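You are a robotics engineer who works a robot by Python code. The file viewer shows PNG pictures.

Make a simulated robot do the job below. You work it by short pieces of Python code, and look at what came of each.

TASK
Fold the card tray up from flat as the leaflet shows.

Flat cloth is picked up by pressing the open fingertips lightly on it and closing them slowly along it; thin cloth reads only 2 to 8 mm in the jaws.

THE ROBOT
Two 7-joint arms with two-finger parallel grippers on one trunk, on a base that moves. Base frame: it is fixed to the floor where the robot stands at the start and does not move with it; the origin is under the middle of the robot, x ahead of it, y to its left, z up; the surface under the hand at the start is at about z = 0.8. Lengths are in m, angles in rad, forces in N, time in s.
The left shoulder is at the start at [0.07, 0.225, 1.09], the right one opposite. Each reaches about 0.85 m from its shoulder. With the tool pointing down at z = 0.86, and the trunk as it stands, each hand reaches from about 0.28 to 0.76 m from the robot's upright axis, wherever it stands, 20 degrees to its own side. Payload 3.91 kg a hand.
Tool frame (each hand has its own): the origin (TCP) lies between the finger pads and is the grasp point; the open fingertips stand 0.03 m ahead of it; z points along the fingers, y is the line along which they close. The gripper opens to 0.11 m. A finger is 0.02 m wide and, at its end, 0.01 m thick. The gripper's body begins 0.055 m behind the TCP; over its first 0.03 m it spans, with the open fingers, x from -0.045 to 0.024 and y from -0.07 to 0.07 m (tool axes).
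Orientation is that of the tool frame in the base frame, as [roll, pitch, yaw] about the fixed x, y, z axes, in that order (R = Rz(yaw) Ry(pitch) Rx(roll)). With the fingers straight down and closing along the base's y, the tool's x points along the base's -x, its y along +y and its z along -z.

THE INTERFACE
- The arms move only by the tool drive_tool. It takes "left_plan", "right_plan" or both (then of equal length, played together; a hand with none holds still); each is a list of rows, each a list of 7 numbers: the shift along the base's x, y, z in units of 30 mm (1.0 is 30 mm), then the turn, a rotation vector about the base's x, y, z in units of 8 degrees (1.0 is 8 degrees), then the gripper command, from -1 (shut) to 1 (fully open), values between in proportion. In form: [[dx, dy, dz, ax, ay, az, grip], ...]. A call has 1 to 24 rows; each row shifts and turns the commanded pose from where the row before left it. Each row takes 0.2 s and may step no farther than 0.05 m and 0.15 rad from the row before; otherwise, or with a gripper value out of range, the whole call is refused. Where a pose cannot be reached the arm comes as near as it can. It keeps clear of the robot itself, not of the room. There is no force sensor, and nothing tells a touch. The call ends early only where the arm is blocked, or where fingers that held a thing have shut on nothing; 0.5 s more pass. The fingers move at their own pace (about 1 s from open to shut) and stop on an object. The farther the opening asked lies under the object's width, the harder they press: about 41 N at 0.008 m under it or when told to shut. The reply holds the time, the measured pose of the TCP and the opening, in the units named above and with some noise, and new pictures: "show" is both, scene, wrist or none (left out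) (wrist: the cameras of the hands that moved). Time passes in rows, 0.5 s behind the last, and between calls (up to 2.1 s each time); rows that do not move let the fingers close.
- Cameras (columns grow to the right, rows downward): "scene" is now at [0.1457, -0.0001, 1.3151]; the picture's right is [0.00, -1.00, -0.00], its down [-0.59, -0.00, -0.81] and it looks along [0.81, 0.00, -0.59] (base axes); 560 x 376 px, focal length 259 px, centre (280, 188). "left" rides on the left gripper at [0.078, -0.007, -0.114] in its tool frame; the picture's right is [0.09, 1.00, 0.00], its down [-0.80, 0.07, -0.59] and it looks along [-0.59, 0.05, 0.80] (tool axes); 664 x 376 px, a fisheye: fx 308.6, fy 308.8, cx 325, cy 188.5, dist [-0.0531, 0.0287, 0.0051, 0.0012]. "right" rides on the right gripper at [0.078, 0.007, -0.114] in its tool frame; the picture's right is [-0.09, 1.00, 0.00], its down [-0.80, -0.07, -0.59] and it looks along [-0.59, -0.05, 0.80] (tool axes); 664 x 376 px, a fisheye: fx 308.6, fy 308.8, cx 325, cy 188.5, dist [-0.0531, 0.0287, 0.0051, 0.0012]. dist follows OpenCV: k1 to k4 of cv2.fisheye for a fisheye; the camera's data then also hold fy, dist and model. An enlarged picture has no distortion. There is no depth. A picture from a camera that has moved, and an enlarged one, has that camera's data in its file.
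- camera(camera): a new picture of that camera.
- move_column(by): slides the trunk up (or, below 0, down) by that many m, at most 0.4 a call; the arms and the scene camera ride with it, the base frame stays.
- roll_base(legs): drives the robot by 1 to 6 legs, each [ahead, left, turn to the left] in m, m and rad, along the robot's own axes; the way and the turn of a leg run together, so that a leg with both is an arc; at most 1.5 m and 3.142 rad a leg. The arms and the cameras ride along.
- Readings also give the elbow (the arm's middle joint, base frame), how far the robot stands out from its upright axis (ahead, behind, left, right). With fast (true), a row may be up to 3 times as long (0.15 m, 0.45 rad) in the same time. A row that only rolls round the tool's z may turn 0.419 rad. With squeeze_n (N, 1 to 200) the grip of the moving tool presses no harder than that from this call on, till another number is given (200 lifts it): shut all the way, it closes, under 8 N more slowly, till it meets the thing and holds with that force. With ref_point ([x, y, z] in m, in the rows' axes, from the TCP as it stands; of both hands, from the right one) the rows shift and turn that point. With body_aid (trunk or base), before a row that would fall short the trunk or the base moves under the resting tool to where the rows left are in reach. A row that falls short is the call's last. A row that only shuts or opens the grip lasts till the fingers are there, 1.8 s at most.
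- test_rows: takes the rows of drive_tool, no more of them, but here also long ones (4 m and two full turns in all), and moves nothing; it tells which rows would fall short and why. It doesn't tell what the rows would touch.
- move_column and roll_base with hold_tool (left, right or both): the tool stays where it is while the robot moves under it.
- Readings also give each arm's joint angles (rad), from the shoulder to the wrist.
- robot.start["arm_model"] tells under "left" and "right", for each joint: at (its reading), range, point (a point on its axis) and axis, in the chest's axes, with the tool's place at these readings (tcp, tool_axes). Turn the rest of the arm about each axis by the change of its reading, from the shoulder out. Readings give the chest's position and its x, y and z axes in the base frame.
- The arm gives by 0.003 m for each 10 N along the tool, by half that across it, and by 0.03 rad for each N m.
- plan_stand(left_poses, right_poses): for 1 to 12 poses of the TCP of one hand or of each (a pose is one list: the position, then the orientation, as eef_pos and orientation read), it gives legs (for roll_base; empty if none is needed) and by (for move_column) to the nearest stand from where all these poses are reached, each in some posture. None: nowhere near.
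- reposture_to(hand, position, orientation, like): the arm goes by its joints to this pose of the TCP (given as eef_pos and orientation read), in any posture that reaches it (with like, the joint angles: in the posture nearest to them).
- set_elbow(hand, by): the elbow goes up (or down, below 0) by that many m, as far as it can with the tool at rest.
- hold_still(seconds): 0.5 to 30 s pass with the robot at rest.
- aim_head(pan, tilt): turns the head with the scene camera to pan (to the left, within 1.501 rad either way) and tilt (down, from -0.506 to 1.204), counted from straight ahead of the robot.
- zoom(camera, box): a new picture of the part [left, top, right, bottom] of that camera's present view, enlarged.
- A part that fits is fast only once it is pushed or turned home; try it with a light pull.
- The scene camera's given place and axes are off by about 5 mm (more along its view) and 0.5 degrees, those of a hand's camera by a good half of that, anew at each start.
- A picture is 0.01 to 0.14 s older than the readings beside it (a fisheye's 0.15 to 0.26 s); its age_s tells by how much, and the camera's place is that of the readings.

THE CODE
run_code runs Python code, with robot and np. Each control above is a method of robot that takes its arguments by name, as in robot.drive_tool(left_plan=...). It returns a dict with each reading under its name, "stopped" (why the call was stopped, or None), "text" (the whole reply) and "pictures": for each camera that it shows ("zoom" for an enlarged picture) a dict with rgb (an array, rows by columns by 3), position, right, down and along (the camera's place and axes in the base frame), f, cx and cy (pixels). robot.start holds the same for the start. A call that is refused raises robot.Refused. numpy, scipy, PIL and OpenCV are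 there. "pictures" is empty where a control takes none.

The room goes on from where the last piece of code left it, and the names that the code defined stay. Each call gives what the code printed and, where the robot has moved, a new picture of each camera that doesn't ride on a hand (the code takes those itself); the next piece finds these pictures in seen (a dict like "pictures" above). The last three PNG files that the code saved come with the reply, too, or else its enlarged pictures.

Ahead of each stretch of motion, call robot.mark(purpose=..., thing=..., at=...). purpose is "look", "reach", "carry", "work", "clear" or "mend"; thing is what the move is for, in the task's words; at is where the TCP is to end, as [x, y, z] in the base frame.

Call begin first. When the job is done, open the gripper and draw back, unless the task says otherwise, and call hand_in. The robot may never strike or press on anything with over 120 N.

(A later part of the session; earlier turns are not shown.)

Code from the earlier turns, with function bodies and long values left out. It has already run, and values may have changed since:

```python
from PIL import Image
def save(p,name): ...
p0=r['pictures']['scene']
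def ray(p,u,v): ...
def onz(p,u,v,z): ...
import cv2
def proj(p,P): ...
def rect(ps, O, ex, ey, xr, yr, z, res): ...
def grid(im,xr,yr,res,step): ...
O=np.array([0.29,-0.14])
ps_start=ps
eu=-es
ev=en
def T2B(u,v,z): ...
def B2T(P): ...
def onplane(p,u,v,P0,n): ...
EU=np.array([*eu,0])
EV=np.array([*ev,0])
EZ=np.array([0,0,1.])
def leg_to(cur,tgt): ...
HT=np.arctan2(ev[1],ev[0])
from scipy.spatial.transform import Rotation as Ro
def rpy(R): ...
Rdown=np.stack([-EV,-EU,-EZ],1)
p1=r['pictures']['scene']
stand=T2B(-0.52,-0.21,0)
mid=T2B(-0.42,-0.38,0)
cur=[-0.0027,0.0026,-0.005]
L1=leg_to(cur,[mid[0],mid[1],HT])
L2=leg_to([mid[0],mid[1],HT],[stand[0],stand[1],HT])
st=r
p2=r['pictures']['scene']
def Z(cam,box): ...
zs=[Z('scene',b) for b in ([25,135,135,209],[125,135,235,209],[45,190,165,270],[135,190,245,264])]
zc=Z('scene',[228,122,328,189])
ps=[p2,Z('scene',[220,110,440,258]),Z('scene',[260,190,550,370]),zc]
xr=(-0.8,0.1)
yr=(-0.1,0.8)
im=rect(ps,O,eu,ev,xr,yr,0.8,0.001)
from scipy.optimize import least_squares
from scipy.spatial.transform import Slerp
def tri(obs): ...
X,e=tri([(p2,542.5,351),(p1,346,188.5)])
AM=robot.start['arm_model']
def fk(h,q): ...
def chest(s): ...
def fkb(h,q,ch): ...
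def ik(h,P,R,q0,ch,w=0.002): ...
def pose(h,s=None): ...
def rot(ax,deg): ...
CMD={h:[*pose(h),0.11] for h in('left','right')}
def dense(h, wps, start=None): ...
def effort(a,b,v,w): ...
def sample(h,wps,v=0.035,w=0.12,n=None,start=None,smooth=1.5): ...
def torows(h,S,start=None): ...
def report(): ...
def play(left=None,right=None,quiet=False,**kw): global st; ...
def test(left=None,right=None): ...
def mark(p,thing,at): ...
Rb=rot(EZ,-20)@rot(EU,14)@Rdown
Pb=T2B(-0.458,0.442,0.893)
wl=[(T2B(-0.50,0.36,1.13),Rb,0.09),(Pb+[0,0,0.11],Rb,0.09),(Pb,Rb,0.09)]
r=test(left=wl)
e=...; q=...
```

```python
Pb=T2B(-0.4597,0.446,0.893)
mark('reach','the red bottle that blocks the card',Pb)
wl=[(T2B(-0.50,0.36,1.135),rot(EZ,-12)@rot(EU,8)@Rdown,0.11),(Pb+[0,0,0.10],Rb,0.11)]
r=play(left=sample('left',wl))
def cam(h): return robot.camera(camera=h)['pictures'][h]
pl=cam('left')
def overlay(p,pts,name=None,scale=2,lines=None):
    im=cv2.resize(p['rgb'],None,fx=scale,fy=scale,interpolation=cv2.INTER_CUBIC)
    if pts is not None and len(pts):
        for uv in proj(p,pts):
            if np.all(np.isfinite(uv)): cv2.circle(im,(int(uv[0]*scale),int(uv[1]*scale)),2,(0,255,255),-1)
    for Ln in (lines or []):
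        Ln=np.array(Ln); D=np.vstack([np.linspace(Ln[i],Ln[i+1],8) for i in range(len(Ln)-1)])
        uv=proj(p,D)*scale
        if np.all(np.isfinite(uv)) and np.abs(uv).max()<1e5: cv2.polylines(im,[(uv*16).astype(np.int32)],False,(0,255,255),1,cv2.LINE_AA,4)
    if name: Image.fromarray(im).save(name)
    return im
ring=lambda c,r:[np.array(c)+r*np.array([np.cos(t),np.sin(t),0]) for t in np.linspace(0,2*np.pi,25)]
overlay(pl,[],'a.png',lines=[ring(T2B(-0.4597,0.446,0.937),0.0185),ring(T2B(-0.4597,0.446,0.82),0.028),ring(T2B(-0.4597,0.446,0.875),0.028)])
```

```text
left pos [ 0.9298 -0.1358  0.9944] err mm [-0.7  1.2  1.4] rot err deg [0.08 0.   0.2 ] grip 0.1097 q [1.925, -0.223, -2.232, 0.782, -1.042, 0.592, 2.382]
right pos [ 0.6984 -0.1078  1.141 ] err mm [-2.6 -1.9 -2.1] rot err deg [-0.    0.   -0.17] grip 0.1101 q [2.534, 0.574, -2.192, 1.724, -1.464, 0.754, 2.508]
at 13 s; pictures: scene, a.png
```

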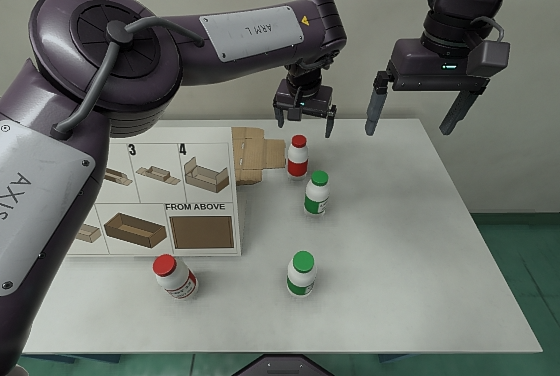

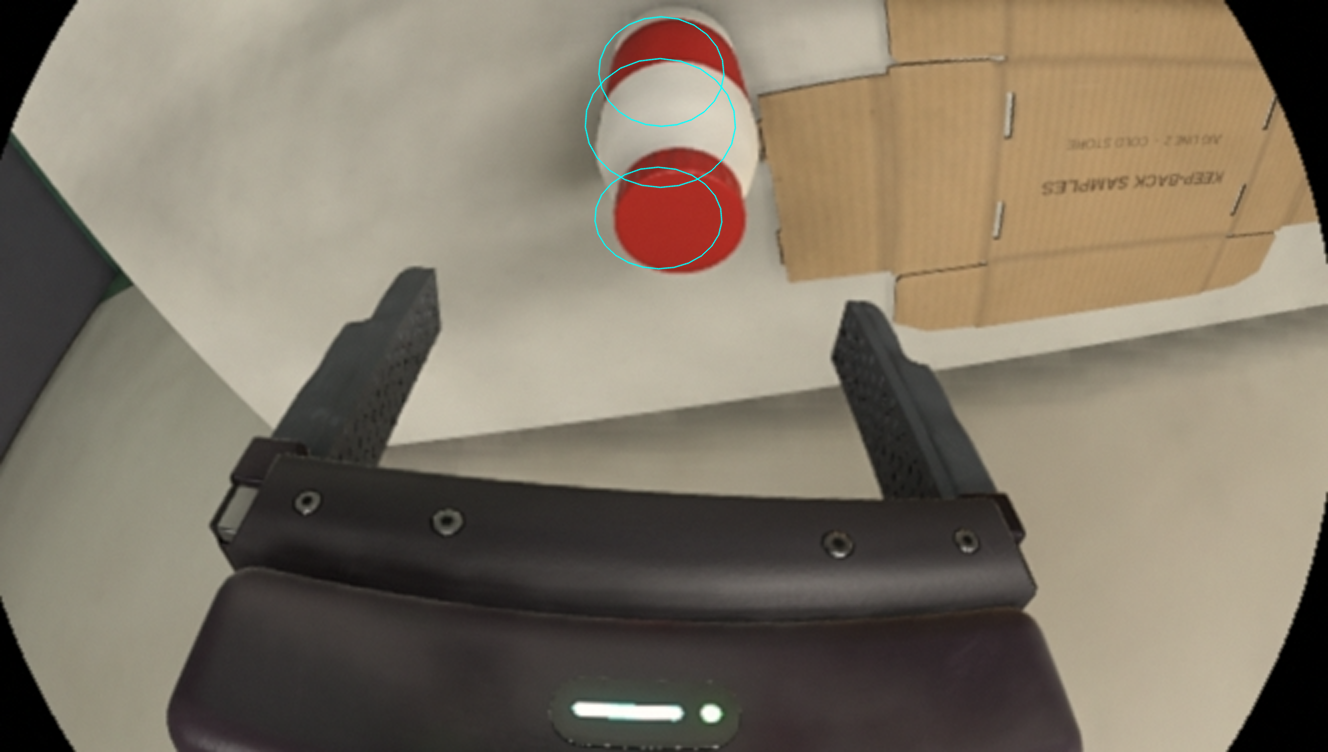

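```python
print(st['text'])
print(B2T(onz(pl,680/2,222/2,0.9375)))
def tips(h,s=None,g=None):
    P,R=pose(h,s); g=(s or st)[h+'_grip_width'] if g is None else g
    return [[P+R@np.array([x,sg*g/2,z]) for x,z in((-0.01,-0.03),(-0.01,0.03),(0.01,0.03),(0.01,-0.03))] for sg in(-1,1)]
z1=Z('left',[370,0,664,180]); save(z1,'a.png'); stz1=st
z2=Z('left',[180,60,470,260]); overlay(z2,[],'b.png',lines=tips('left'),scale=1.5)
z3=Z('left',[370,0,530,170])
xr=(-1.02,-0.42); yr=(0.36,0.72)
im=rect([pl,z1,z3],O,eu,ev,xr,yr,0.803,0.0005)
Image.fromarray(grid(im,xr,yr,0.0005,0.05)).save('c.png')
```

```text
time_s: 13.1
left_eef_pos: [0.9298, -0.1358, 0.9944]
left_orientation: [3.141, 0.243, 2.0]
left_grip_width: 0.1097
left_joint angles: [1.925, -0.223, -2.232, 0.782, -1.042, 0.592, 2.382]
left_elbow: [0.8571, 0.2202, 1.2798]
right_eef_pos: [0.6984, -0.1078, 1.141]
right_orientation: [3.141, -0.002, 2.336]
right_grip_width: 0.1101
right_joint angles: [2.534, 0.574, -2.192, 1.724, -1.464, 0.754, 2.508]
right_elbow: [0.4012, -0.0528, 1.3966]
left joints allow a turn about the tool's z of: [5.76, -1.222]
trunk travel left (down, up): [-0.685, 0.255]
robot x, y, heading: [0.5124, 0.3698, -0.806]
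stands out: [0.69, 0.265, 0.289, 0.455]
chest position: [0.5175, 0.3665, 1.1901]
chest axes: [[0.6942, -0.7198, -0.0046], [0.7198, 0.6942, 0.0012], [0.0023, -0.0042, 1.0]]
head pan, tilt: [-0.002, 0.902]
[-0.46587941  0.44773385  0.9375    ]
at 13 s; pictures: a.png, b.png, c.png
```

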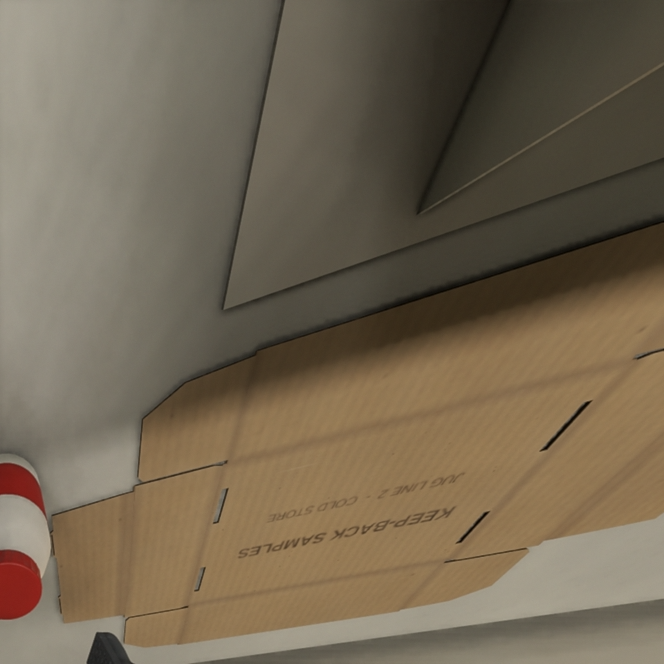

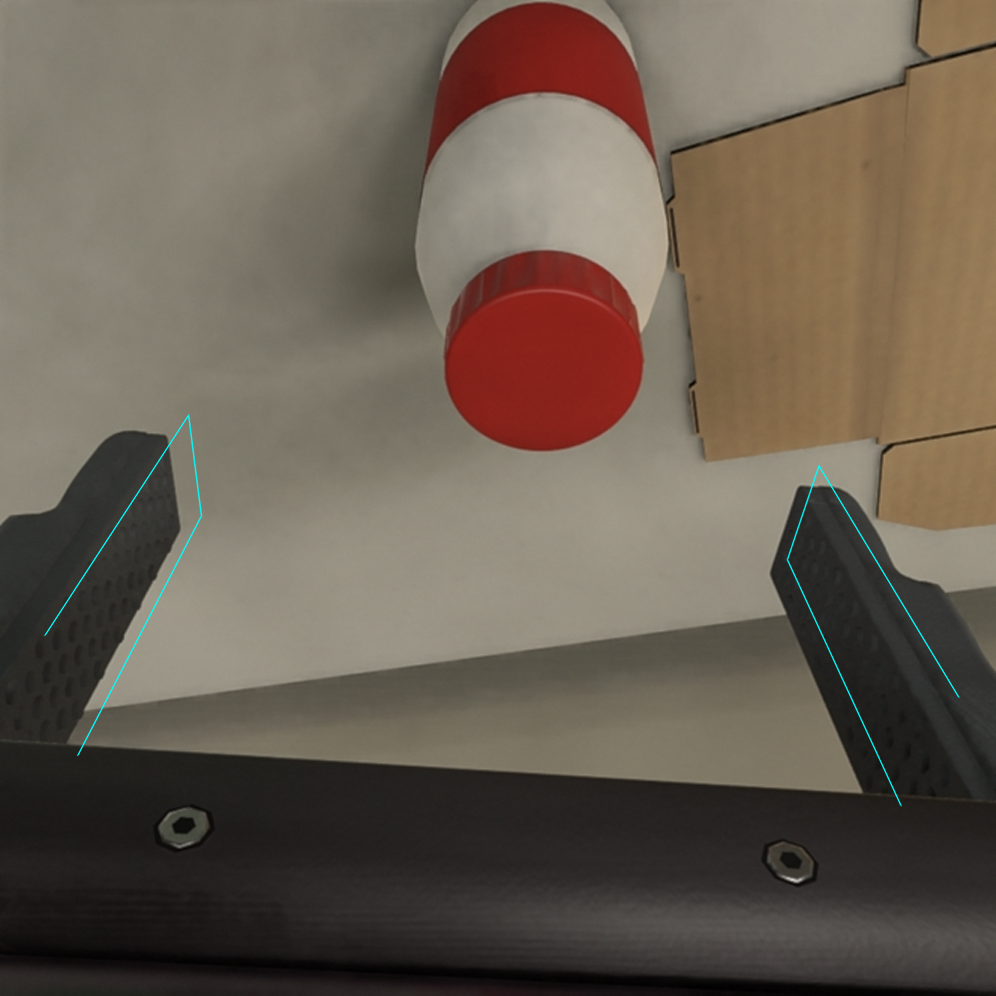

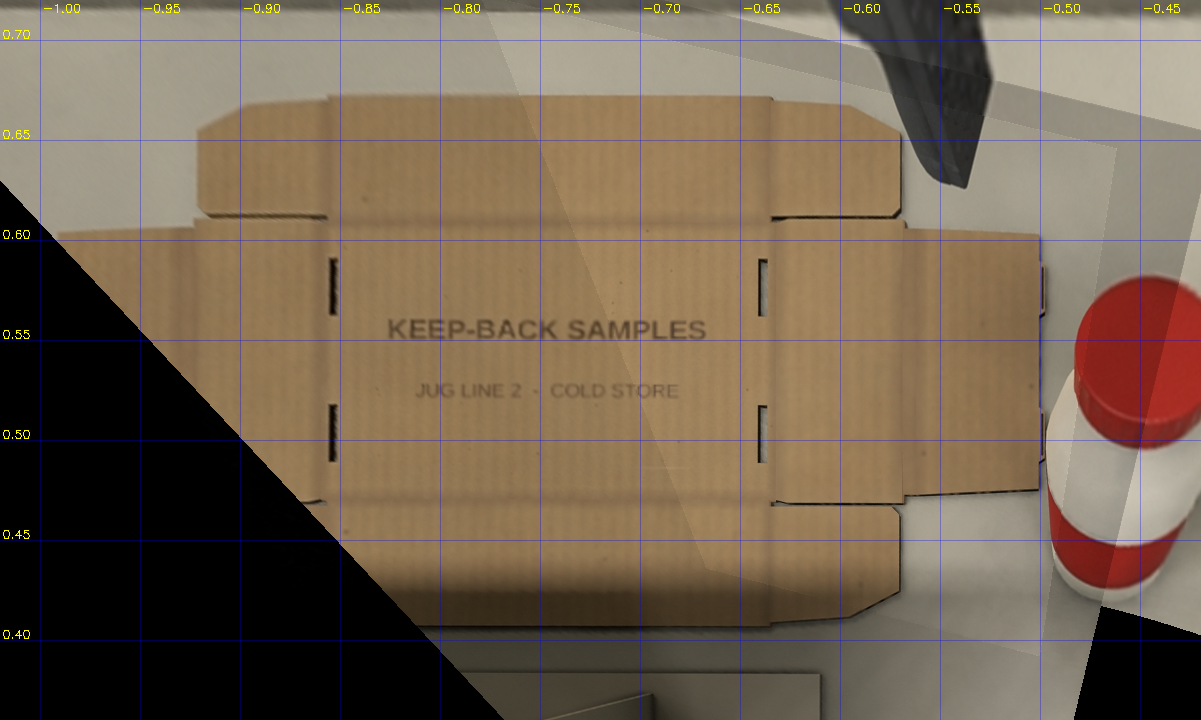

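```python
Pb=T2B(-0.469,0.447,0.893)
mark('reach','the red bottle that blocks the card',Pb)
S=sample('left',[(Pb+[0,0,0.04],Rb,0.10),(Pb,Rb,0.085)],v=0.03)
S+=[[Pb,Rb,0.0]]
r=play(left=S,squeeze_n=25)
pl=cam('left'); overlay(pl,[],'a.png')
z=Z('scene',[240,100,360,200]); save(z,'b.png')
```

```text
left pos [ 0.9359 -0.1296  0.8944] err mm [-1.9  1.6  1.4] rot err deg [0.08 0.   0.09] grip 0.0555 q [1.703, -0.194, -2.173, 0.735, -1.005, 0.384, 2.314]
right pos [ 0.6983 -0.1081  1.1409] err mm [-2.7 -2.2 -2.2] rot err deg [-0.    0.   -0.17] grip 0.1101 q [2.534, 0.574, -2.192, 1.724, -1.464, 0.754, 2.508]
at 16 s; pictures: scene, a.png, b.png
```

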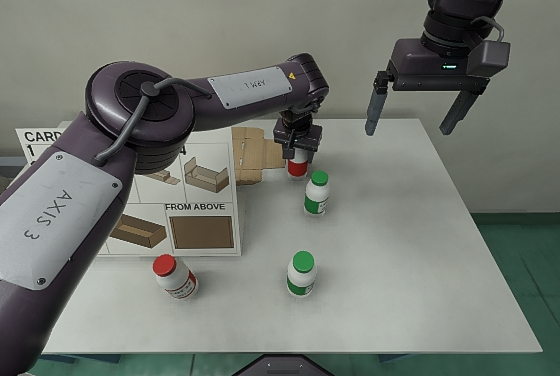

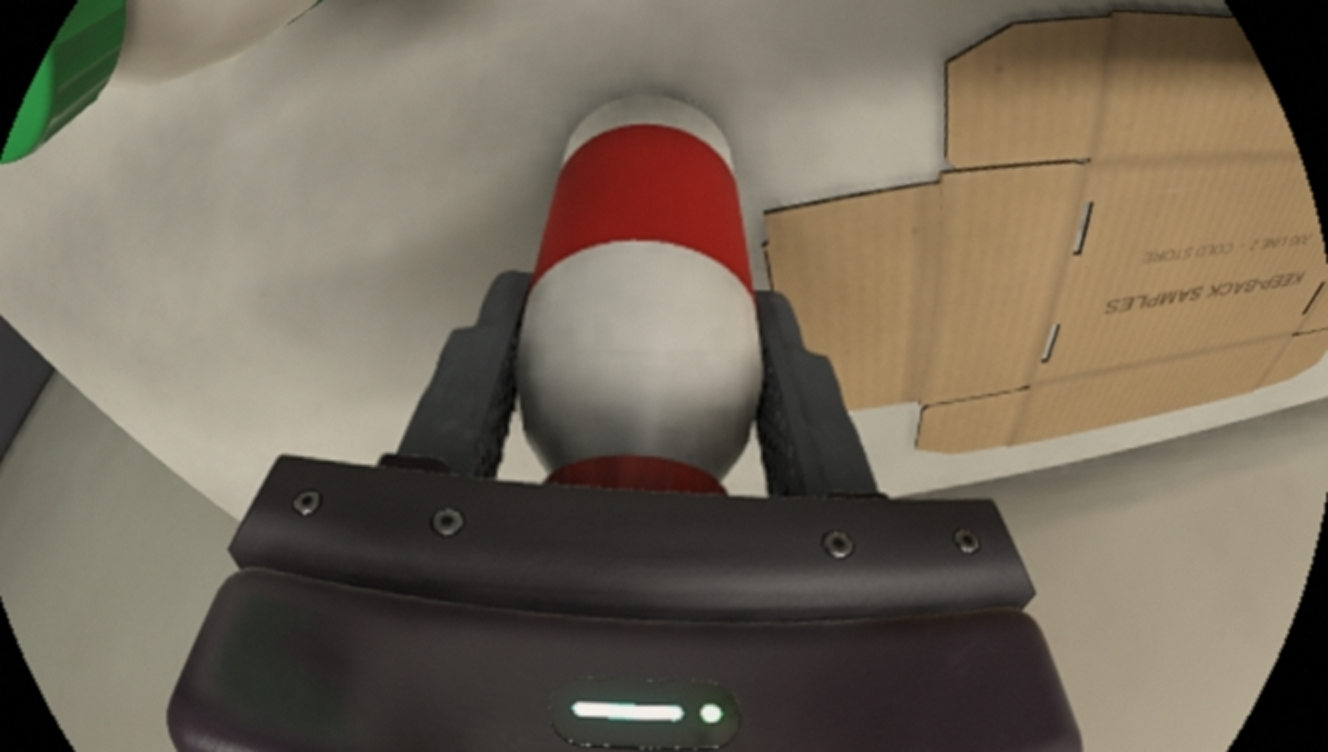

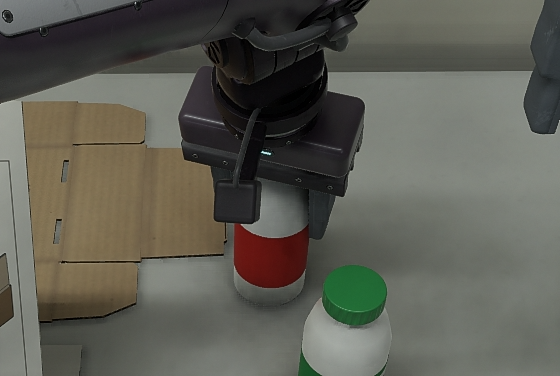

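```python
for a_,b_ in(((220,506),(1084,228)),((199,579),(1051,343)),((52,514),(764,212)),((226,463),(1088,161))):
    X,e=tri([(z1,*a_),(pl,b_[0]/2,b_[1]/2)]); print(B2T(X).round(4),e)
def tcp_from(Pw,R,loc): return np.array(Pw)-R@np.array(loc,float)
Rfar=rot(EZ,180)@Rdown
def Rp(t,yaw=0): return rot(EZ,yaw)@rot(EU,t)@Rfar
edge=[-0.01,0,0.03]
wr=[(T2B(-0.27,0.36,1.12),rot(EZ,90)@Rdown,0.08),(T2B(-0.40,0.48,1.02),rot(EU,18)@rot(EZ,160)@Rdown,0.06),(tcp_from(T2B(-0.55,0.525,0.92),Rp(30),edge),Rp(30),0.05),(tcp_from(T2B(-0.55,0.525,0.83),Rp(30),edge),Rp(30),0.05)]
wr2=[(tcp_from(T2B(-0.55,0.525,0.80),Rp(30),edge),Rp(30),0.05),(tcp_from(T2B(-0.45,0.53,0.80),Rp(22),edge),Rp(22),0.05),(tcp_from(T2B(-0.055,0.54,0.80),Rp(30),edge),Rp(30),0.05)]
r=test(right=wr+wr2)
def segd(p,a,b):
    t=np.clip((p-a)@(b-a)/((b-a)@(b-a)),0,1); return np.linalg.norm(a+t*(b-a)-p)
q=np.array(st['right_joint angles'])
for s in sample('right',wr+wr2)[::2]:
    q,e=ik('right',s[0],s[1],q,chest(st)); p,_,pts=fkb('right',q,chest(st)); ch_=list(pts[3:])+[p]
    d=lambda X:min(segd(X,ch_[i],ch_[i+1]) for i in range(4))
    print(q.round(2),round(e,4),[B2T(p).round(2) for p in pts[3:6]],round(d(T2B(-0.61,0.34,1.065)),3),round(d(T2B(-0.425,0.32,0.937)),3))
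```

```text
[-0.637   0.5008  0.8061] [0.0, 0.0]
[-0.6364  0.5727  0.8063] [0.0001, 0.0001]
[-0.5008  0.4709  0.8095] [0.0003, 0.0003]
[-0.6339  0.469   0.8033] [0.0003, 0.0003]
right hand would fall short: row 3, 4, 5, 6, 7 (row 3: the arm would meet the other arm; short by 0.148 m and 0.349 rad; another posture of the arm reaches the last pose; with body_aid the robot looks for a place from which the rows are in reach)
[ 2.52  0.55 -2.21  1.69 -1.46  0.76  2.45] 0.0 [array([-0.15,  0.02,  1.4 ]), array([-0.35,  0.23,  1.39]), array([-0.32,  0.27,  1.33])] 0.313 0.239
[ 2.52  0.53 -2.26  1.64 -1.42  0.77  2.19] 0.0 [array([-0.15,  0.03,  1.4 ]), array([-0.34,  0.24,  1.38]), array([-0.31,  0.28,  1.33])] 0.315 0.236
[ 2.52  0.49 -2.32  1.59 -1.38  0.79  1.92] 0.0 [array([-0.16,  0.03,  1.4 ]), array([-0.34,  0.25,  1.38]), array([-0.3 ,  0.29,  1.33])] 0.319 0.235
[ 2.51  0.45 -2.38  1.54 -1.34  0.82  1.66] 0.0 [array([-0.17,  0.03,  1.4 ]), array([-0.33,  0.27,  1.37]), array([-0.3 ,  0.31,  1.32])] 0.323 0.235
[ 2.5   0.41 -2.45  1.48 -1.28  0.86  1.4 ] 0.0 [array([-0.18,  0.04,  1.41]), array([-0.33,  0.28,  1.37]), array([-0.29,  0.32,  1.32])] 0.329 0.236
[ 2.5   0.37 -2.52  1.43 -1.22  0.9   1.15] 0.0 [array([-0.19,  0.04,  1.41]), array([-0.32,  0.3 ,  1.36]), array([-0.28,  0.34,  1.32])] 0.335 0.238
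[ 2.47  0.33 -2.57  1.36 -1.19  0.93  0.89] 0.0 [array([-0.2 ,  0.05,  1.4 ]), array([-0.32,  0.31,  1.36]), array([-0.27,  0.35,  1.31])] 0.341 0.241
[ 2.42  0.29 -2.57  1.31 -1.14  0.91  0.69] 0.0 [array([-0.21,  0.07,  1.4 ]), array([-0.33,  0.32,  1.35]), array([-0.28,  0.37,  1.3 ])] 0.333 0.231
[ 2.37  0.23 -2.56  1.3  -1.04  0.85  0.58] 0.0 [array([-0.23,  0.08,  1.39]), array([-0.35,  0.33,  1.33]), array([-0.31,  0.38,  1.28])] 0.309 0.208
[ 2.32  0.18 -2.57  1.27 -0.94  0.78  0.45] 0.0 [array([-0.25,  0.09,  1.38]), array([-0.37,  0.34,  1.31]), array([-0.34,  0.39,  1.26])] 0.289 0.191
[ 2.27  0.12 -2.57  1.22 -0.86  0.72  0.3 ] 0.0 [array([-0.26,  0.1 ,  1.37]), array([-0.39,  0.34,  1.28]), array([-0.36,  0.4 ,  1.24])] 0.27 0.181
[ 2.2   0.07 -2.57  1.16 -0.78  0.67  0.14] 0.0 [array([-0.28,  0.11,  1.35]), array([-0.4 ,  0.35,  1.26]), array([-0.39,  0.41,  1.22])] 0.253 0.178
[ 2.12  0.01 -2.57  1.08 -0.71  0.61 -0.01] 0.0 [array([-0.3 ,  0.13,  1.33]), array([-0.43,  0.36,  1.24]), array([-0.41,  0.42,  1.19])] 0.229 0.181
[ 2.02 -0.14 -2.57  0.96 -0.69  0.53 -0.06] 0.0 [array([-0.34,  0.14,  1.3 ]), array([-0.48,  0.36,  1.2 ]), array([-0.48,  0.42,  1.16])] 0.176 0.19
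[ 1.86 -0.29 -2.57  0.73 -0.71  0.47 -0.19] 0.0 [array([-0.39,  0.14,  1.25]), array([-0.54,  0.36,  1.17]), array([-0.53,  0.42,  1.12])] 0.12 0.211
[ 1.65 -0.36 -2.57  0.52 -0.73  0.4  -0.3 ] 0.0 [array([-0.41,  0.14,  1.2 ]), array([-0.56,  0.36,  1.11]), array([-0.55,  0.42,  1.06])] 0.072 0.197
[ 1.42 -0.4  -2.57  0.25 -0.73  0.38 -0.43] 0.0025 [array([-0.42,  0.13,  1.13]), array([-0.55,  0.37,  1.05]), array([-0.54,  0.42,  1.  ])] 0.066 0.164
[ 1.44 -0.29 -2.56  0.28 -0.73  0.48 -0.51] 0.0 [array([-0.39,  0.14,  1.14]), array([-0.5 ,  0.39,  1.05]), array([-0.48,  0.45,  1.  ])] 0.125 0.143
[ 1.55 -0.09 -2.48  0.53 -0.69  0.41 -0.56] 0.0 [array([-0.33,  0.16,  1.17]), array([-0.43,  0.41,  1.06]), array([-0.41,  0.45,  1.01])] 0.195 0.146
[ 1.61  0.1  -2.47  0.72 -0.62  0.33 -0.6 ] 0.0 [array([-0.27,  0.16,  1.19]), array([-0.35,  0.4 ,  1.06]), array([-0.34,  0.45,  1.  ])] 0.264 0.164
[ 1.64  0.24 -2.49  0.79 -0.54  0.31 -0.67] 0.0 [array([-0.23,  0.16,  1.19]), array([-0.29,  0.4 ,  1.06]), array([-0.27,  0.45,  1.  ])] 0.33 0.202
[ 1.63  0.36 -2.52  0.77 -0.46  0.34 -0.74] 0.0 [array([-0.2 ,  0.15,  1.19]), array([-0.22,  0.4 ,  1.06]), array([-0.2 ,  0.45,  1.  ])] 0.395 0.25
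[ 1.59  0.44 -2.55  0.68 -0.37  0.41 -0.81] 0.0 [array([-0.17,  0.14,  1.18]), array([-0.15,  0.39,  1.05]), array([-0.13,  0.44,  1.  ])] 0.451 0.3
[ 1.49  0.47 -2.57  0.46 -0.28  0.55 -0.84] 0.0 [array([-0.16,  0.13,  1.15]), array([-0.1 ,  0.38,  1.04]), array([-0.07,  0.44,  1.  ])] 0.487 0.337
at 16 s; pictures: scene
```

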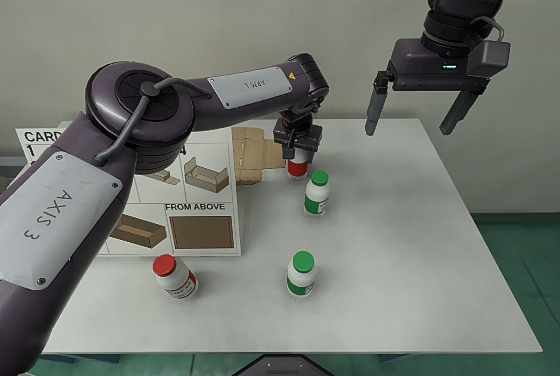

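```python
def sim(h,S,obs,q=None,every=1,show=False,ch=None):
    ch=ch or chest(st)
    q=np.array(st[h+'_joint angles']) if q is None else q; dm=[9]*len(obs); em=0
    for s in S[::every]+[S[-1]]:
        q,e=ik(h,s[0],s[1],q,ch); p,_,pts=fkb(h,q,ch); c_=list(pts[3:])+[p]
        for k,X in enumerate(obs): dm[k]=min(dm[k],min(segd(X,c_[i],c_[i+1]) for i in range(4)))
        em=max(em,e)
        if show: print(q.round(2),round(e,4),pts[3].round(2))
    return q,round(em,4),np.round(dm,3)
for yaw,t in((30,30),(45,30),(45,35),(55,35),(40,35)):
    R_=Rp(t,yaw)
    wr=[(T2B(-0.27,0.36,1.12),rot(EZ,120)@Rdown,0.08),(tcp_from(T2B(-0.42,0.50,0.98),R_,edge),rot(EZ,-20)@Rp(20,yaw),0.06),(tcp_from(T2B(-0.53,0.51,0.88),R_,edge),R_,0.045),(tcp_from(T2B(-0.535,0.51,0.80),R_,edge),R_,0.045)]
    R2=Rp(22,yaw)
    wr2=[(tcp_from(T2B(-0.43,0.515,0.80),R2,edge),R2,0.045),(tcp_from(T2B(-0.06,0.52,0.80),R_,edge),R_,0.045)]
    obs=[T2B(-0.61,0.34,1.065),T2B(-0.425,0.32,0.937)]
    q,e,d=sim('right',sample('right',wr),obs,every=2); print(yaw,t,q.round(2),e,d)
    q,e,d=sim('right',sample('right',wr2,start=list(wr[-1])),obs,q=q); print('   ',q.round(2),e,d)
```

```text
30 30 [ 1.63 -0.14 -2.56  0.76 -0.35  0.33 -0.7 ] 0.0 [0.142 0.125]
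    [ 1.3   0.47 -2.52  0.12 -0.    0.96 -1.2 ] 0.0036 [0.151 0.125]
45 30 [ 1.59 -0.11 -2.56  0.7  -0.24  0.47 -0.94] 0.0 [0.17  0.124]
    [ 1.31  0.49 -2.48  0.12 -0.    1.04 -1.45] 0.0208 [0.178 0.126]
45 35 [ 1.62 -0.05 -2.56  0.81 -0.15  0.36 -0.94] 0.0 [0.183 0.109]
    [ 1.28  0.51 -2.36  0.12 -0.    1.04 -1.52] 0.0194 [0.193 0.113]
55 35 [ 1.56 -0.04 -2.53  0.71 -0.1   0.5  -1.11] 0.0 [0.2   0.115]
    [ 1.29  0.52 -2.37  0.12  0.    1.1  -1.66] 0.0335 [0.209 0.12 ]
40 35 [ 1.63 -0.06 -2.56  0.85 -0.18  0.29 -0.85] 0.0 [0.175 0.107]
    [ 1.28  0.51 -2.37  0.12 -0.    1.01 -1.44] 0.0125 [0.184 0.111]
at 16 s; pictures: none, as the robot has not moved
```

```python
R1=Rp(28,30)
Pk=T2B(-0.537,0.515,0.805)
wl=[(Pb+[0,0,0.16],Rb,0.0),(T2B(-0.52,0.36,1.19),Rb,0.0),(T2B(-0.70,0.27,1.21),Rb,0.0)]
wr=[(T2B(-0.25,0.36,1.12),rot(EZ,120)@Rdown,0.08),(tcp_from(T2B(-0.42,0.50,0.98),R1,edge),Rp(20,10),0.06),(tcp_from(T2B(-0.53,0.515,0.89),R1,edge),R1,0.045),(tcp_from(Pk+[0,0,0.02],R1,edge),R1,0.045)]
SL=sample('left',wl,v=0.035); SR=sample('right',wr,w=0.14); print(len(SL),len(SR))
r=test(left=SL,right=SR)
if r.get('every row is in reach') is not None or 'every row' in r['text']:
    mark('reach','the flat card tray',wr[-1][0])
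    play(left=SL,right=SR)
    pr=cam('right'); overlay(pr,[],'a.png',lines=tips('right'))
    z=Z('scene',[200,90,380,220]); save(z,'b.png')
```

```text
17 32
every row is in reach
left pos [0.9775 0.1569 1.21  ] err mm [-1.5  0.   0. ] rot err deg [0.08 0.   0.09] grip 0.0555 q [2.693, 0.653, -2.133, 1.787, -1.395, 0.705, 2.26]
right pos [ 1.026  -0.13    0.8564] err mm [-2.9  0.8  0.2] rot err deg [ 0.26  0.26 -0.06] grip 0.0443 q [1.593, -0.08, -2.222, 0.709, -0.654, 0.278, -1.025]
at 25 s; pictures: scene, a.png, b.png
```

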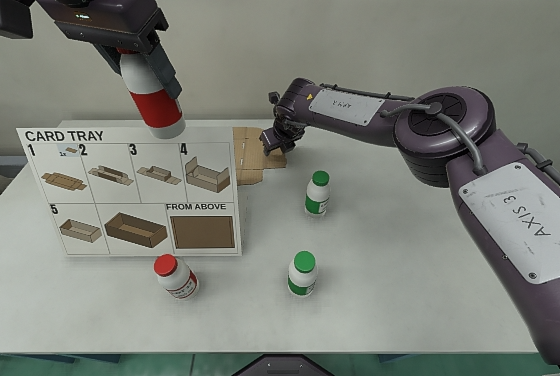

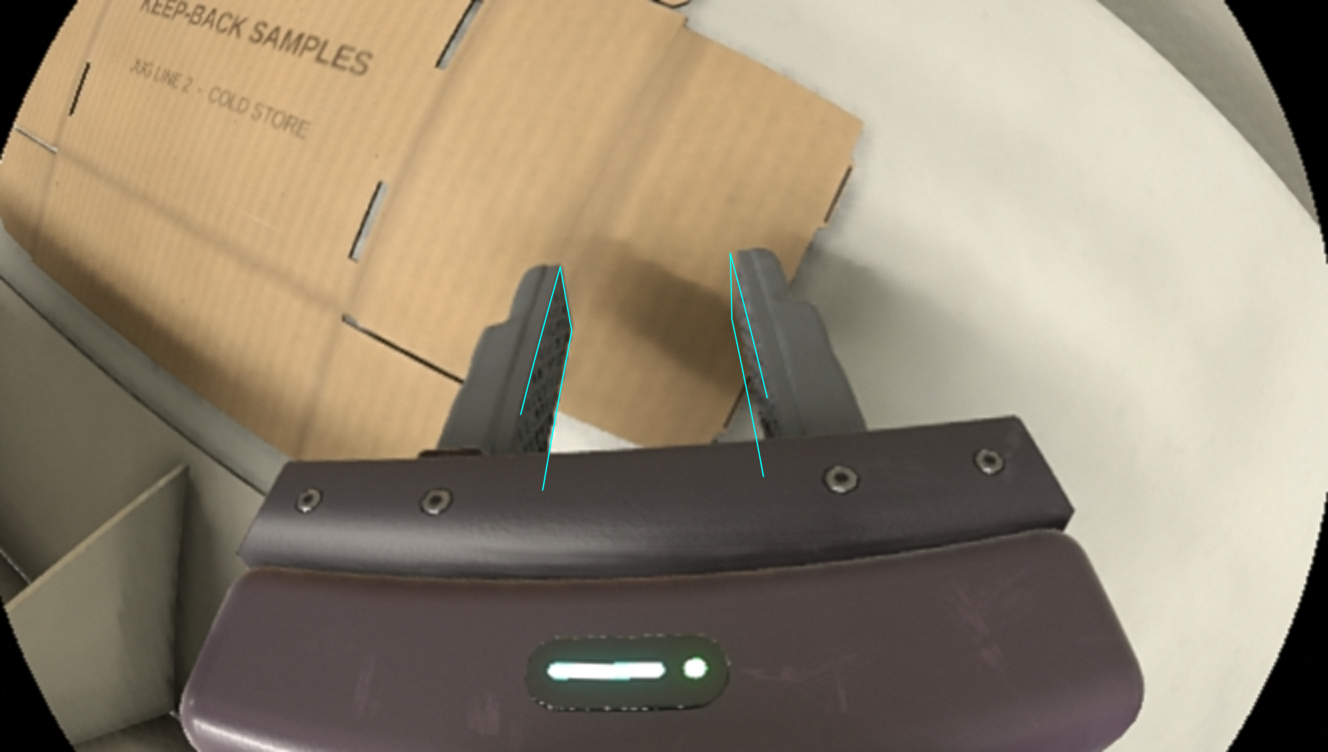

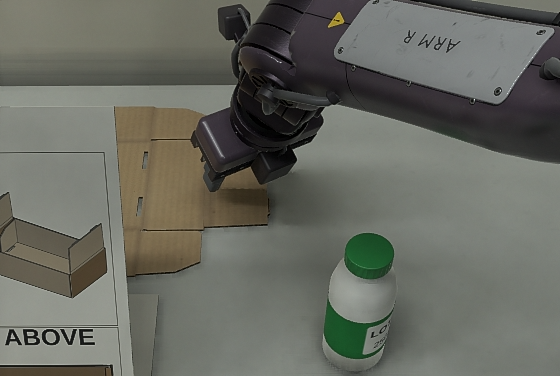

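```python
for a_,b_ in(((1084,228),(368,221)),((1051,343),(460,33)),((1088,161),(343,318))):
    X,e=tri([(pl,a_[0]/2,a_[1]/2),(pr,b_[0]/2,b_[1]/2)]); print(B2T(X).round(4),e,B2T(onz(pr,b_[0]/2,b_[1]/2,0.805)).round(4))
print(B2T(onz(pr,864/2,122/2,0.805)))
pr_a=pr; st_a=st
Pk=T2B(-0.540,0.515,0.803)
mark('reach','the flat card tray',tcp_from(Pk,R1,edge))
play(right=sample('right',[(tcp_from(Pk,R1,edge),R1,0.045)],v=0.01))
pr=cam('right'); overlay(pr,[],'a.png')
save(Z('right',[250,100,410,230]),'b.png')
```

```text
[-0.6383  0.5021  0.8045] [0.0001, 0.0001] [-0.6381  0.5022  0.805 ]
[-0.6372  0.5738  0.8054] [0.0, 0.0] [-0.6375  0.5739  0.805 ]
[-0.6331  0.468   0.8051] [0.0006, 0.0006] [-0.6337  0.4678  0.805 ]
[-0.50257603  0.60035107  0.805     ]
left pos [0.9775 0.1573 1.2104] err mm [-1.5  0.4  0.4] rot err deg [0.08 0.   0.09] grip 0.0555 q [2.693, 0.654, -2.131, 1.791, -1.395, 0.703, 2.26]
right pos [ 1.0291 -0.1283  0.8354] err mm [-2.   0.4  1.2] rot err deg [ 0.26  0.26 -0.06] grip 0.0443 q [1.504, -0.115, -2.157, 0.588, -0.682, 0.253, -1.122]
at 26 s; pictures: scene, a.png, b.png
```

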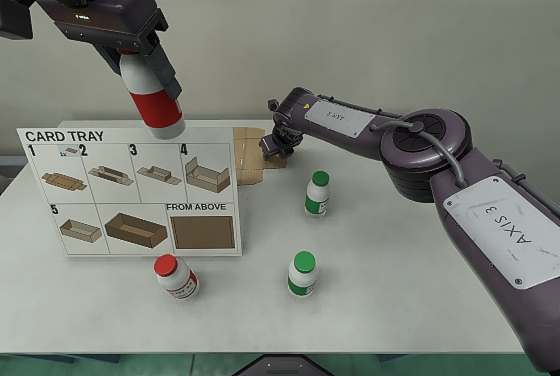

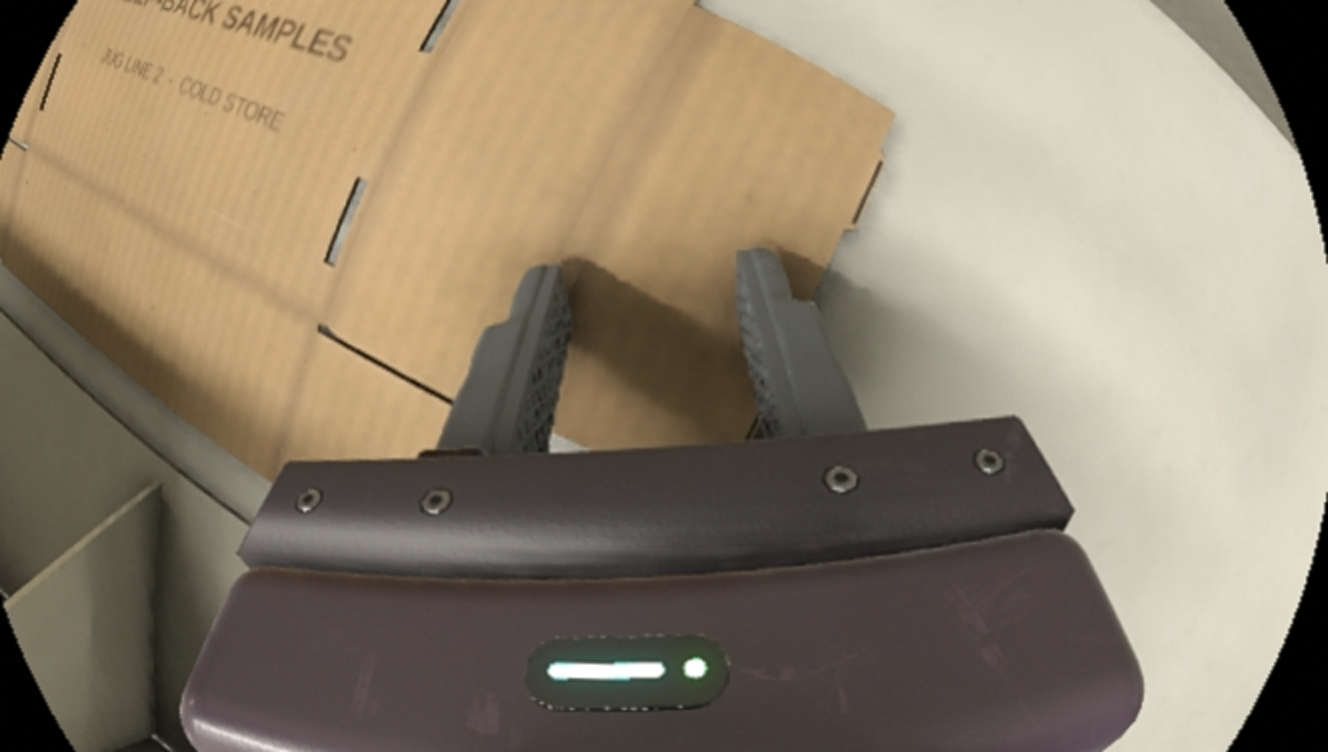

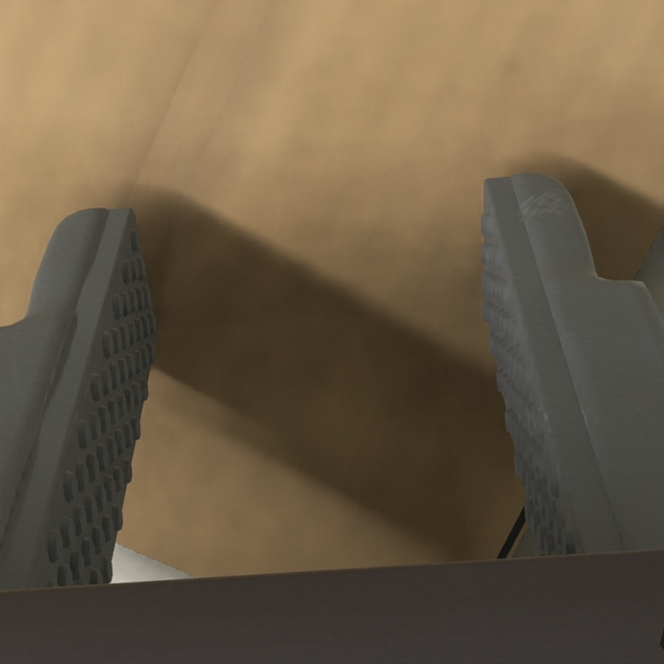

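```python
R2=Rp(22,30)
w=[(tcp_from(T2B(-0.540,0.515,0.8015),R1,edge),R1,0.045),(tcp_from(T2B(-0.44,0.517,0.8015),R2,edge),R2,0.045)]
mark('carry','the flat card tray',w[-1][0])
S=[list(w[0])]+sample('right',w[1:],v=0.02,start=list(w[0]))
play(right=S)
pr=cam('right'); overlay(pr,[],'a.png')
```

```text
left pos [0.9779 0.1581 1.2112] err mm [-1.1  1.2  1.2] rot err deg [0.08 0.   0.09] grip 0.0555 q [2.693, 0.656, -2.133, 1.791, -1.395, 0.703, 2.26]
right pos [ 0.9618 -0.1994  0.8335] err mm [-2.4  1.6  0.4] rot err deg [ 0.17 -0.11  0.15] grip 0.0441 q [1.548, 0.049, -2.192, 0.651, -0.731, 0.365, -1.222]
at 28 s; pictures: scene, a.png
```

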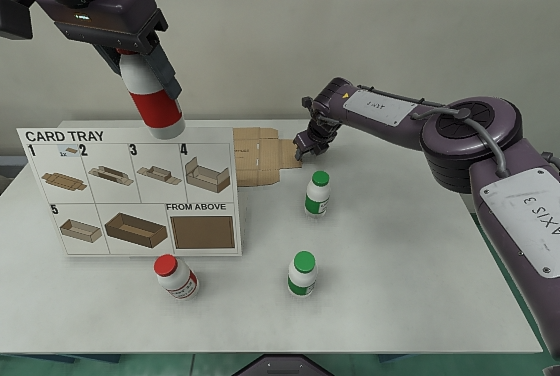

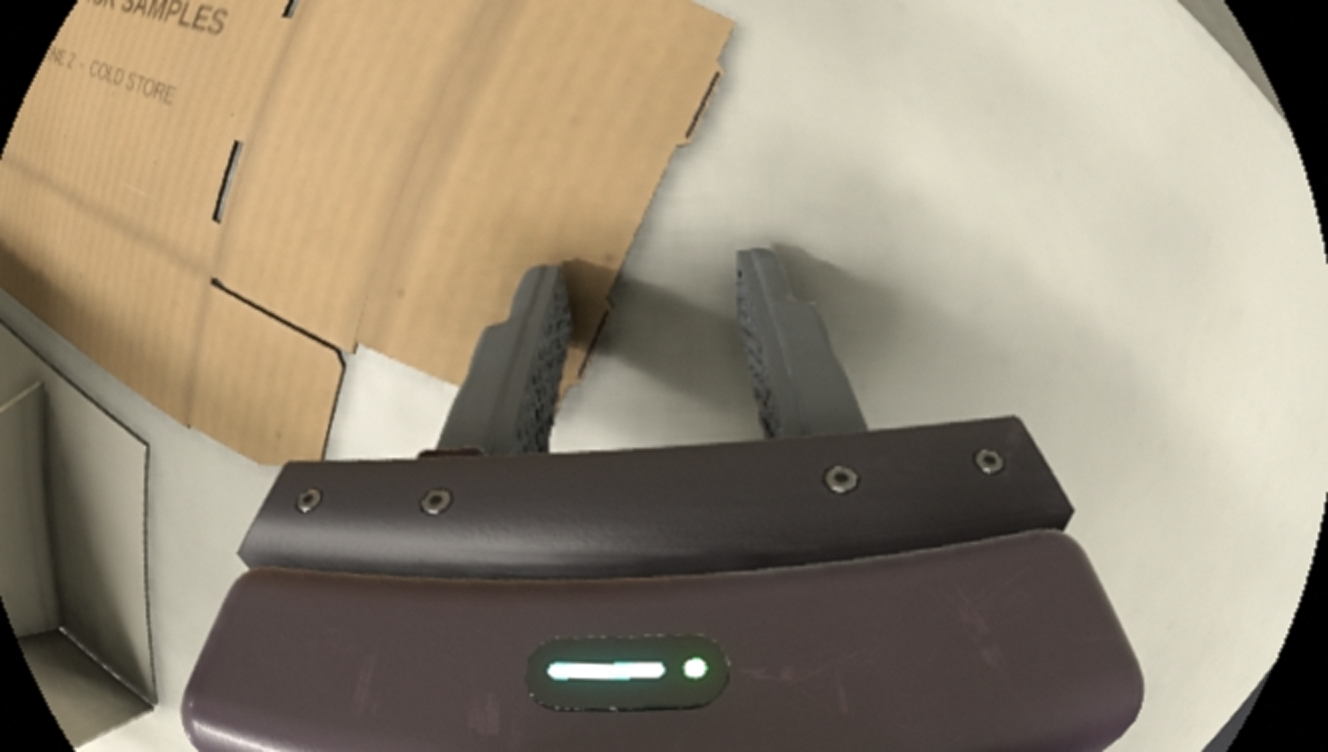

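```python
for z in(0.800,0.803,0.805):
    A=onz(pr,212/2,282/2,z);B=onz(pr,735/2,20/2,z); A0=onz(pr_a,343/2,318/2,z);B0=onz(pr_a,864/2,122/2,z)
    print(z,B2T(A).round(4),B2T(B).round(4),np.linalg.norm(A-B),np.linalg.norm(A0-B0),B2T(onz(pr,147/2,444/2,z)).round(4))
print(pr['position'],pr_a['position'])
save(Z('right',[250,115,330,195]),'a.png');save(Z('right',[345,110,425,190]),'b.png')
save(Z('scene',[285,130,335,170]),'c.png')
print(st['text'])
```

```text
0.8 [-0.5865  0.4642  0.8   ] [-0.4566  0.6027  0.8   ] 0.1898869792359703 0.1913968205955187 [-0.6102  0.3825  0.8   ]
0.803 [-0.584   0.4656  0.803 ] [-0.4564  0.6016  0.803 ] 0.1865021845971829 0.18843554951874433 [-0.6073  0.3853  0.803 ]
0.805 [-0.5823  0.4665  0.805 ] [-0.4563  0.6009  0.805 ] 0.18424565483799138 0.18646136880089473 [-0.6053  0.3872  0.805 ]
[ 0.9892 -0.2148  0.9683] [ 1.0396 -0.1419  0.9939]
time_s: 28.1
left_eef_pos: [0.9779, 0.1581, 1.2112]
left_orientation: [3.141, 0.243, 1.998]
left_grip_width: 0.0555
left_joint angles: [2.693, 0.656, -2.133, 1.791, -1.395, 0.703, 2.26]
left_elbow: [0.927, 0.5113, 1.413]
right_eef_pos: [0.9618, -0.1994, 0.8335]
right_orientation: [-3.138, -0.385, -0.271]
right_grip_width: 0.0441
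right_joint angles: [1.548, 0.049, -2.192, 0.651, -0.731, 0.365, -1.222]
right_elbow: [0.6101, -0.0474, 1.1696]
right joints allow a turn about the tool's z of: [6.283, -2.094]
trunk travel left (down, up): [-0.685, 0.255]
robot x, y, heading: [0.5124, 0.3698, -0.806]
stands out: [0.771, 0.265, 0.474, 0.303]
chest position: [0.5202, 0.3673, 1.1902]
chest axes: [[0.6942, -0.7198, -0.0047], [0.7198, 0.6942, -0.001], [0.004, -0.0027, 1.0]]
head pan, tilt: [-0.002, 0.902]
at 28 s; pictures: a.png, b.png, c.png
```

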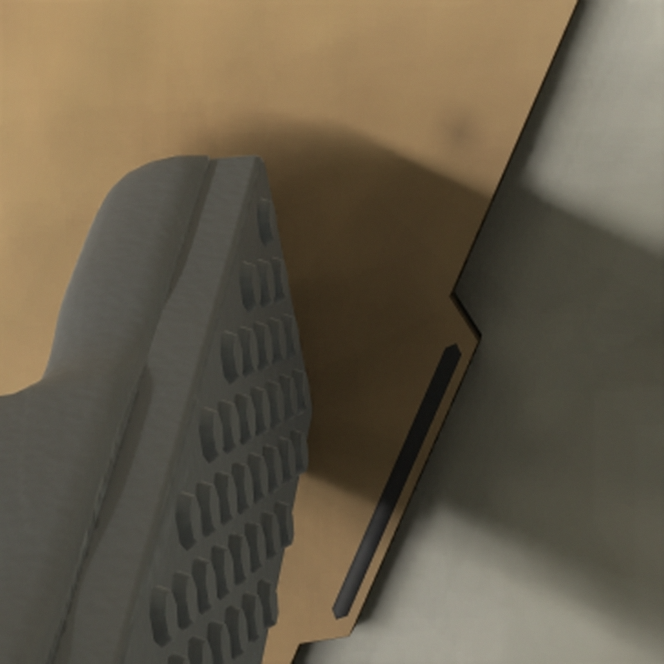

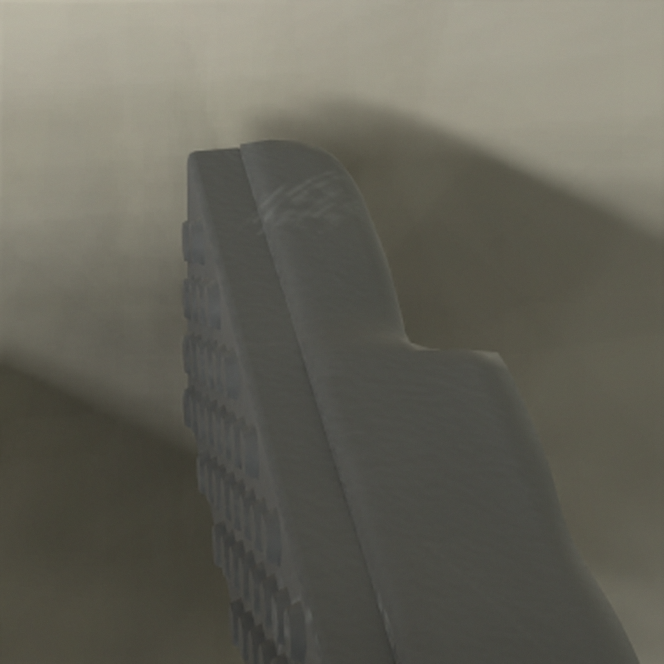

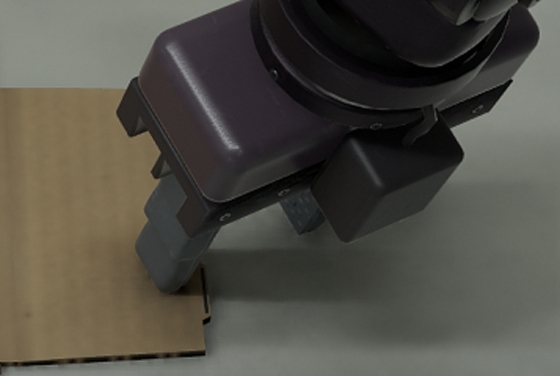

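```python
def Ek(u,v,z,R): return (tcp_from(T2B(u,v,z),R,edge),R,0.045)
R1=Rp(26,35)
mark('mend','the flat card tray',Ek(-0.55,0.515,0.80,R1)[0])
play(right=sample('right',[Ek(-0.445,0.517,0.815,R2),Ek(-0.545,0.515,0.815,R1),Ek(-0.55,0.515,0.8065,R1)],v=0.03))
def simil(a,b,mask):
    g=lambda p:cv2.GaussianBlur(cv2.cvtColor(p['rgb'],cv2.COLOR_RGB2GRAY).astype(np.float32),(0,0),1.0)
    W=np.eye(3,dtype=np.float32)
    cc,W=cv2.findTransformECC(g(a),g(b),W,cv2.MOTION_HOMOGRAPHY,(3,200,1e-6),mask,5); return W
log=[]
log.append((st,Z('right',[130,0,520,230])))
for z in(0.803,0.7995):
    play(right=[list(Ek(-0.55,0.515,z,R1))]); log.append((st,Z('right',[130,0,520,230])))
for k,(s,p) in enumerate(log):
    xr=(-0.62,-0.43); yr=(0.44,0.62)
    im=rect([p],O,eu,ev,xr,yr,0.805,0.00025)
    Image.fromarray(grid(im,xr,yr,0.00025,0.02)).save('abc'[k]+'.png')
```

```text
left pos [0.9779 0.158  1.2112] err mm [-1.1  1.1  1.2] rot err deg [0.08 0.   0.09] grip 0.0555 q [2.693, 0.654, -2.131, 1.791, -1.395, 0.703, 2.26]
right pos [ 1.0374 -0.1213  0.8396] err mm [-1.8  1.1  1.8] rot err deg [-0.05  0.17 -0.04] grip 0.0438 q [1.491, -0.192, -2.213, 0.457, -0.695, 0.386, -1.194]
left pos [0.978  0.1581 1.2112] err mm [-1.   1.2  1.2] rot err deg [0.08 0.   0.09] grip 0.0555 q [2.693, 0.654, -2.131, 1.791, -1.395, 0.703, 2.26]
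right pos [ 1.0371 -0.1223  0.8359] err mm [-2.1  0.1  1.6] rot err deg [-0.1   0.18 -0.06] grip 0.0438 q [1.48, -0.199, -2.222, 0.442, -0.689, 0.393, -1.196]
left pos [0.9774 0.1585 1.2115] err mm [-1.6  1.6  1.5] rot err deg [0.08 0.   0.09] grip 0.0555 q [2.693, 0.654, -2.131, 1.791, -1.395, 0.703, 2.26]
right pos [ 1.0353 -0.1221  0.8346] err mm [-3.9  0.3  3.8] rot err deg [-0.18  0.02 -0.09] grip 0.0438 q [1.477, -0.197, -2.22, 0.442, -0.684, 0.387, -1.196]
at 31 s; pictures: scene, a.png, b.png, c.png
```

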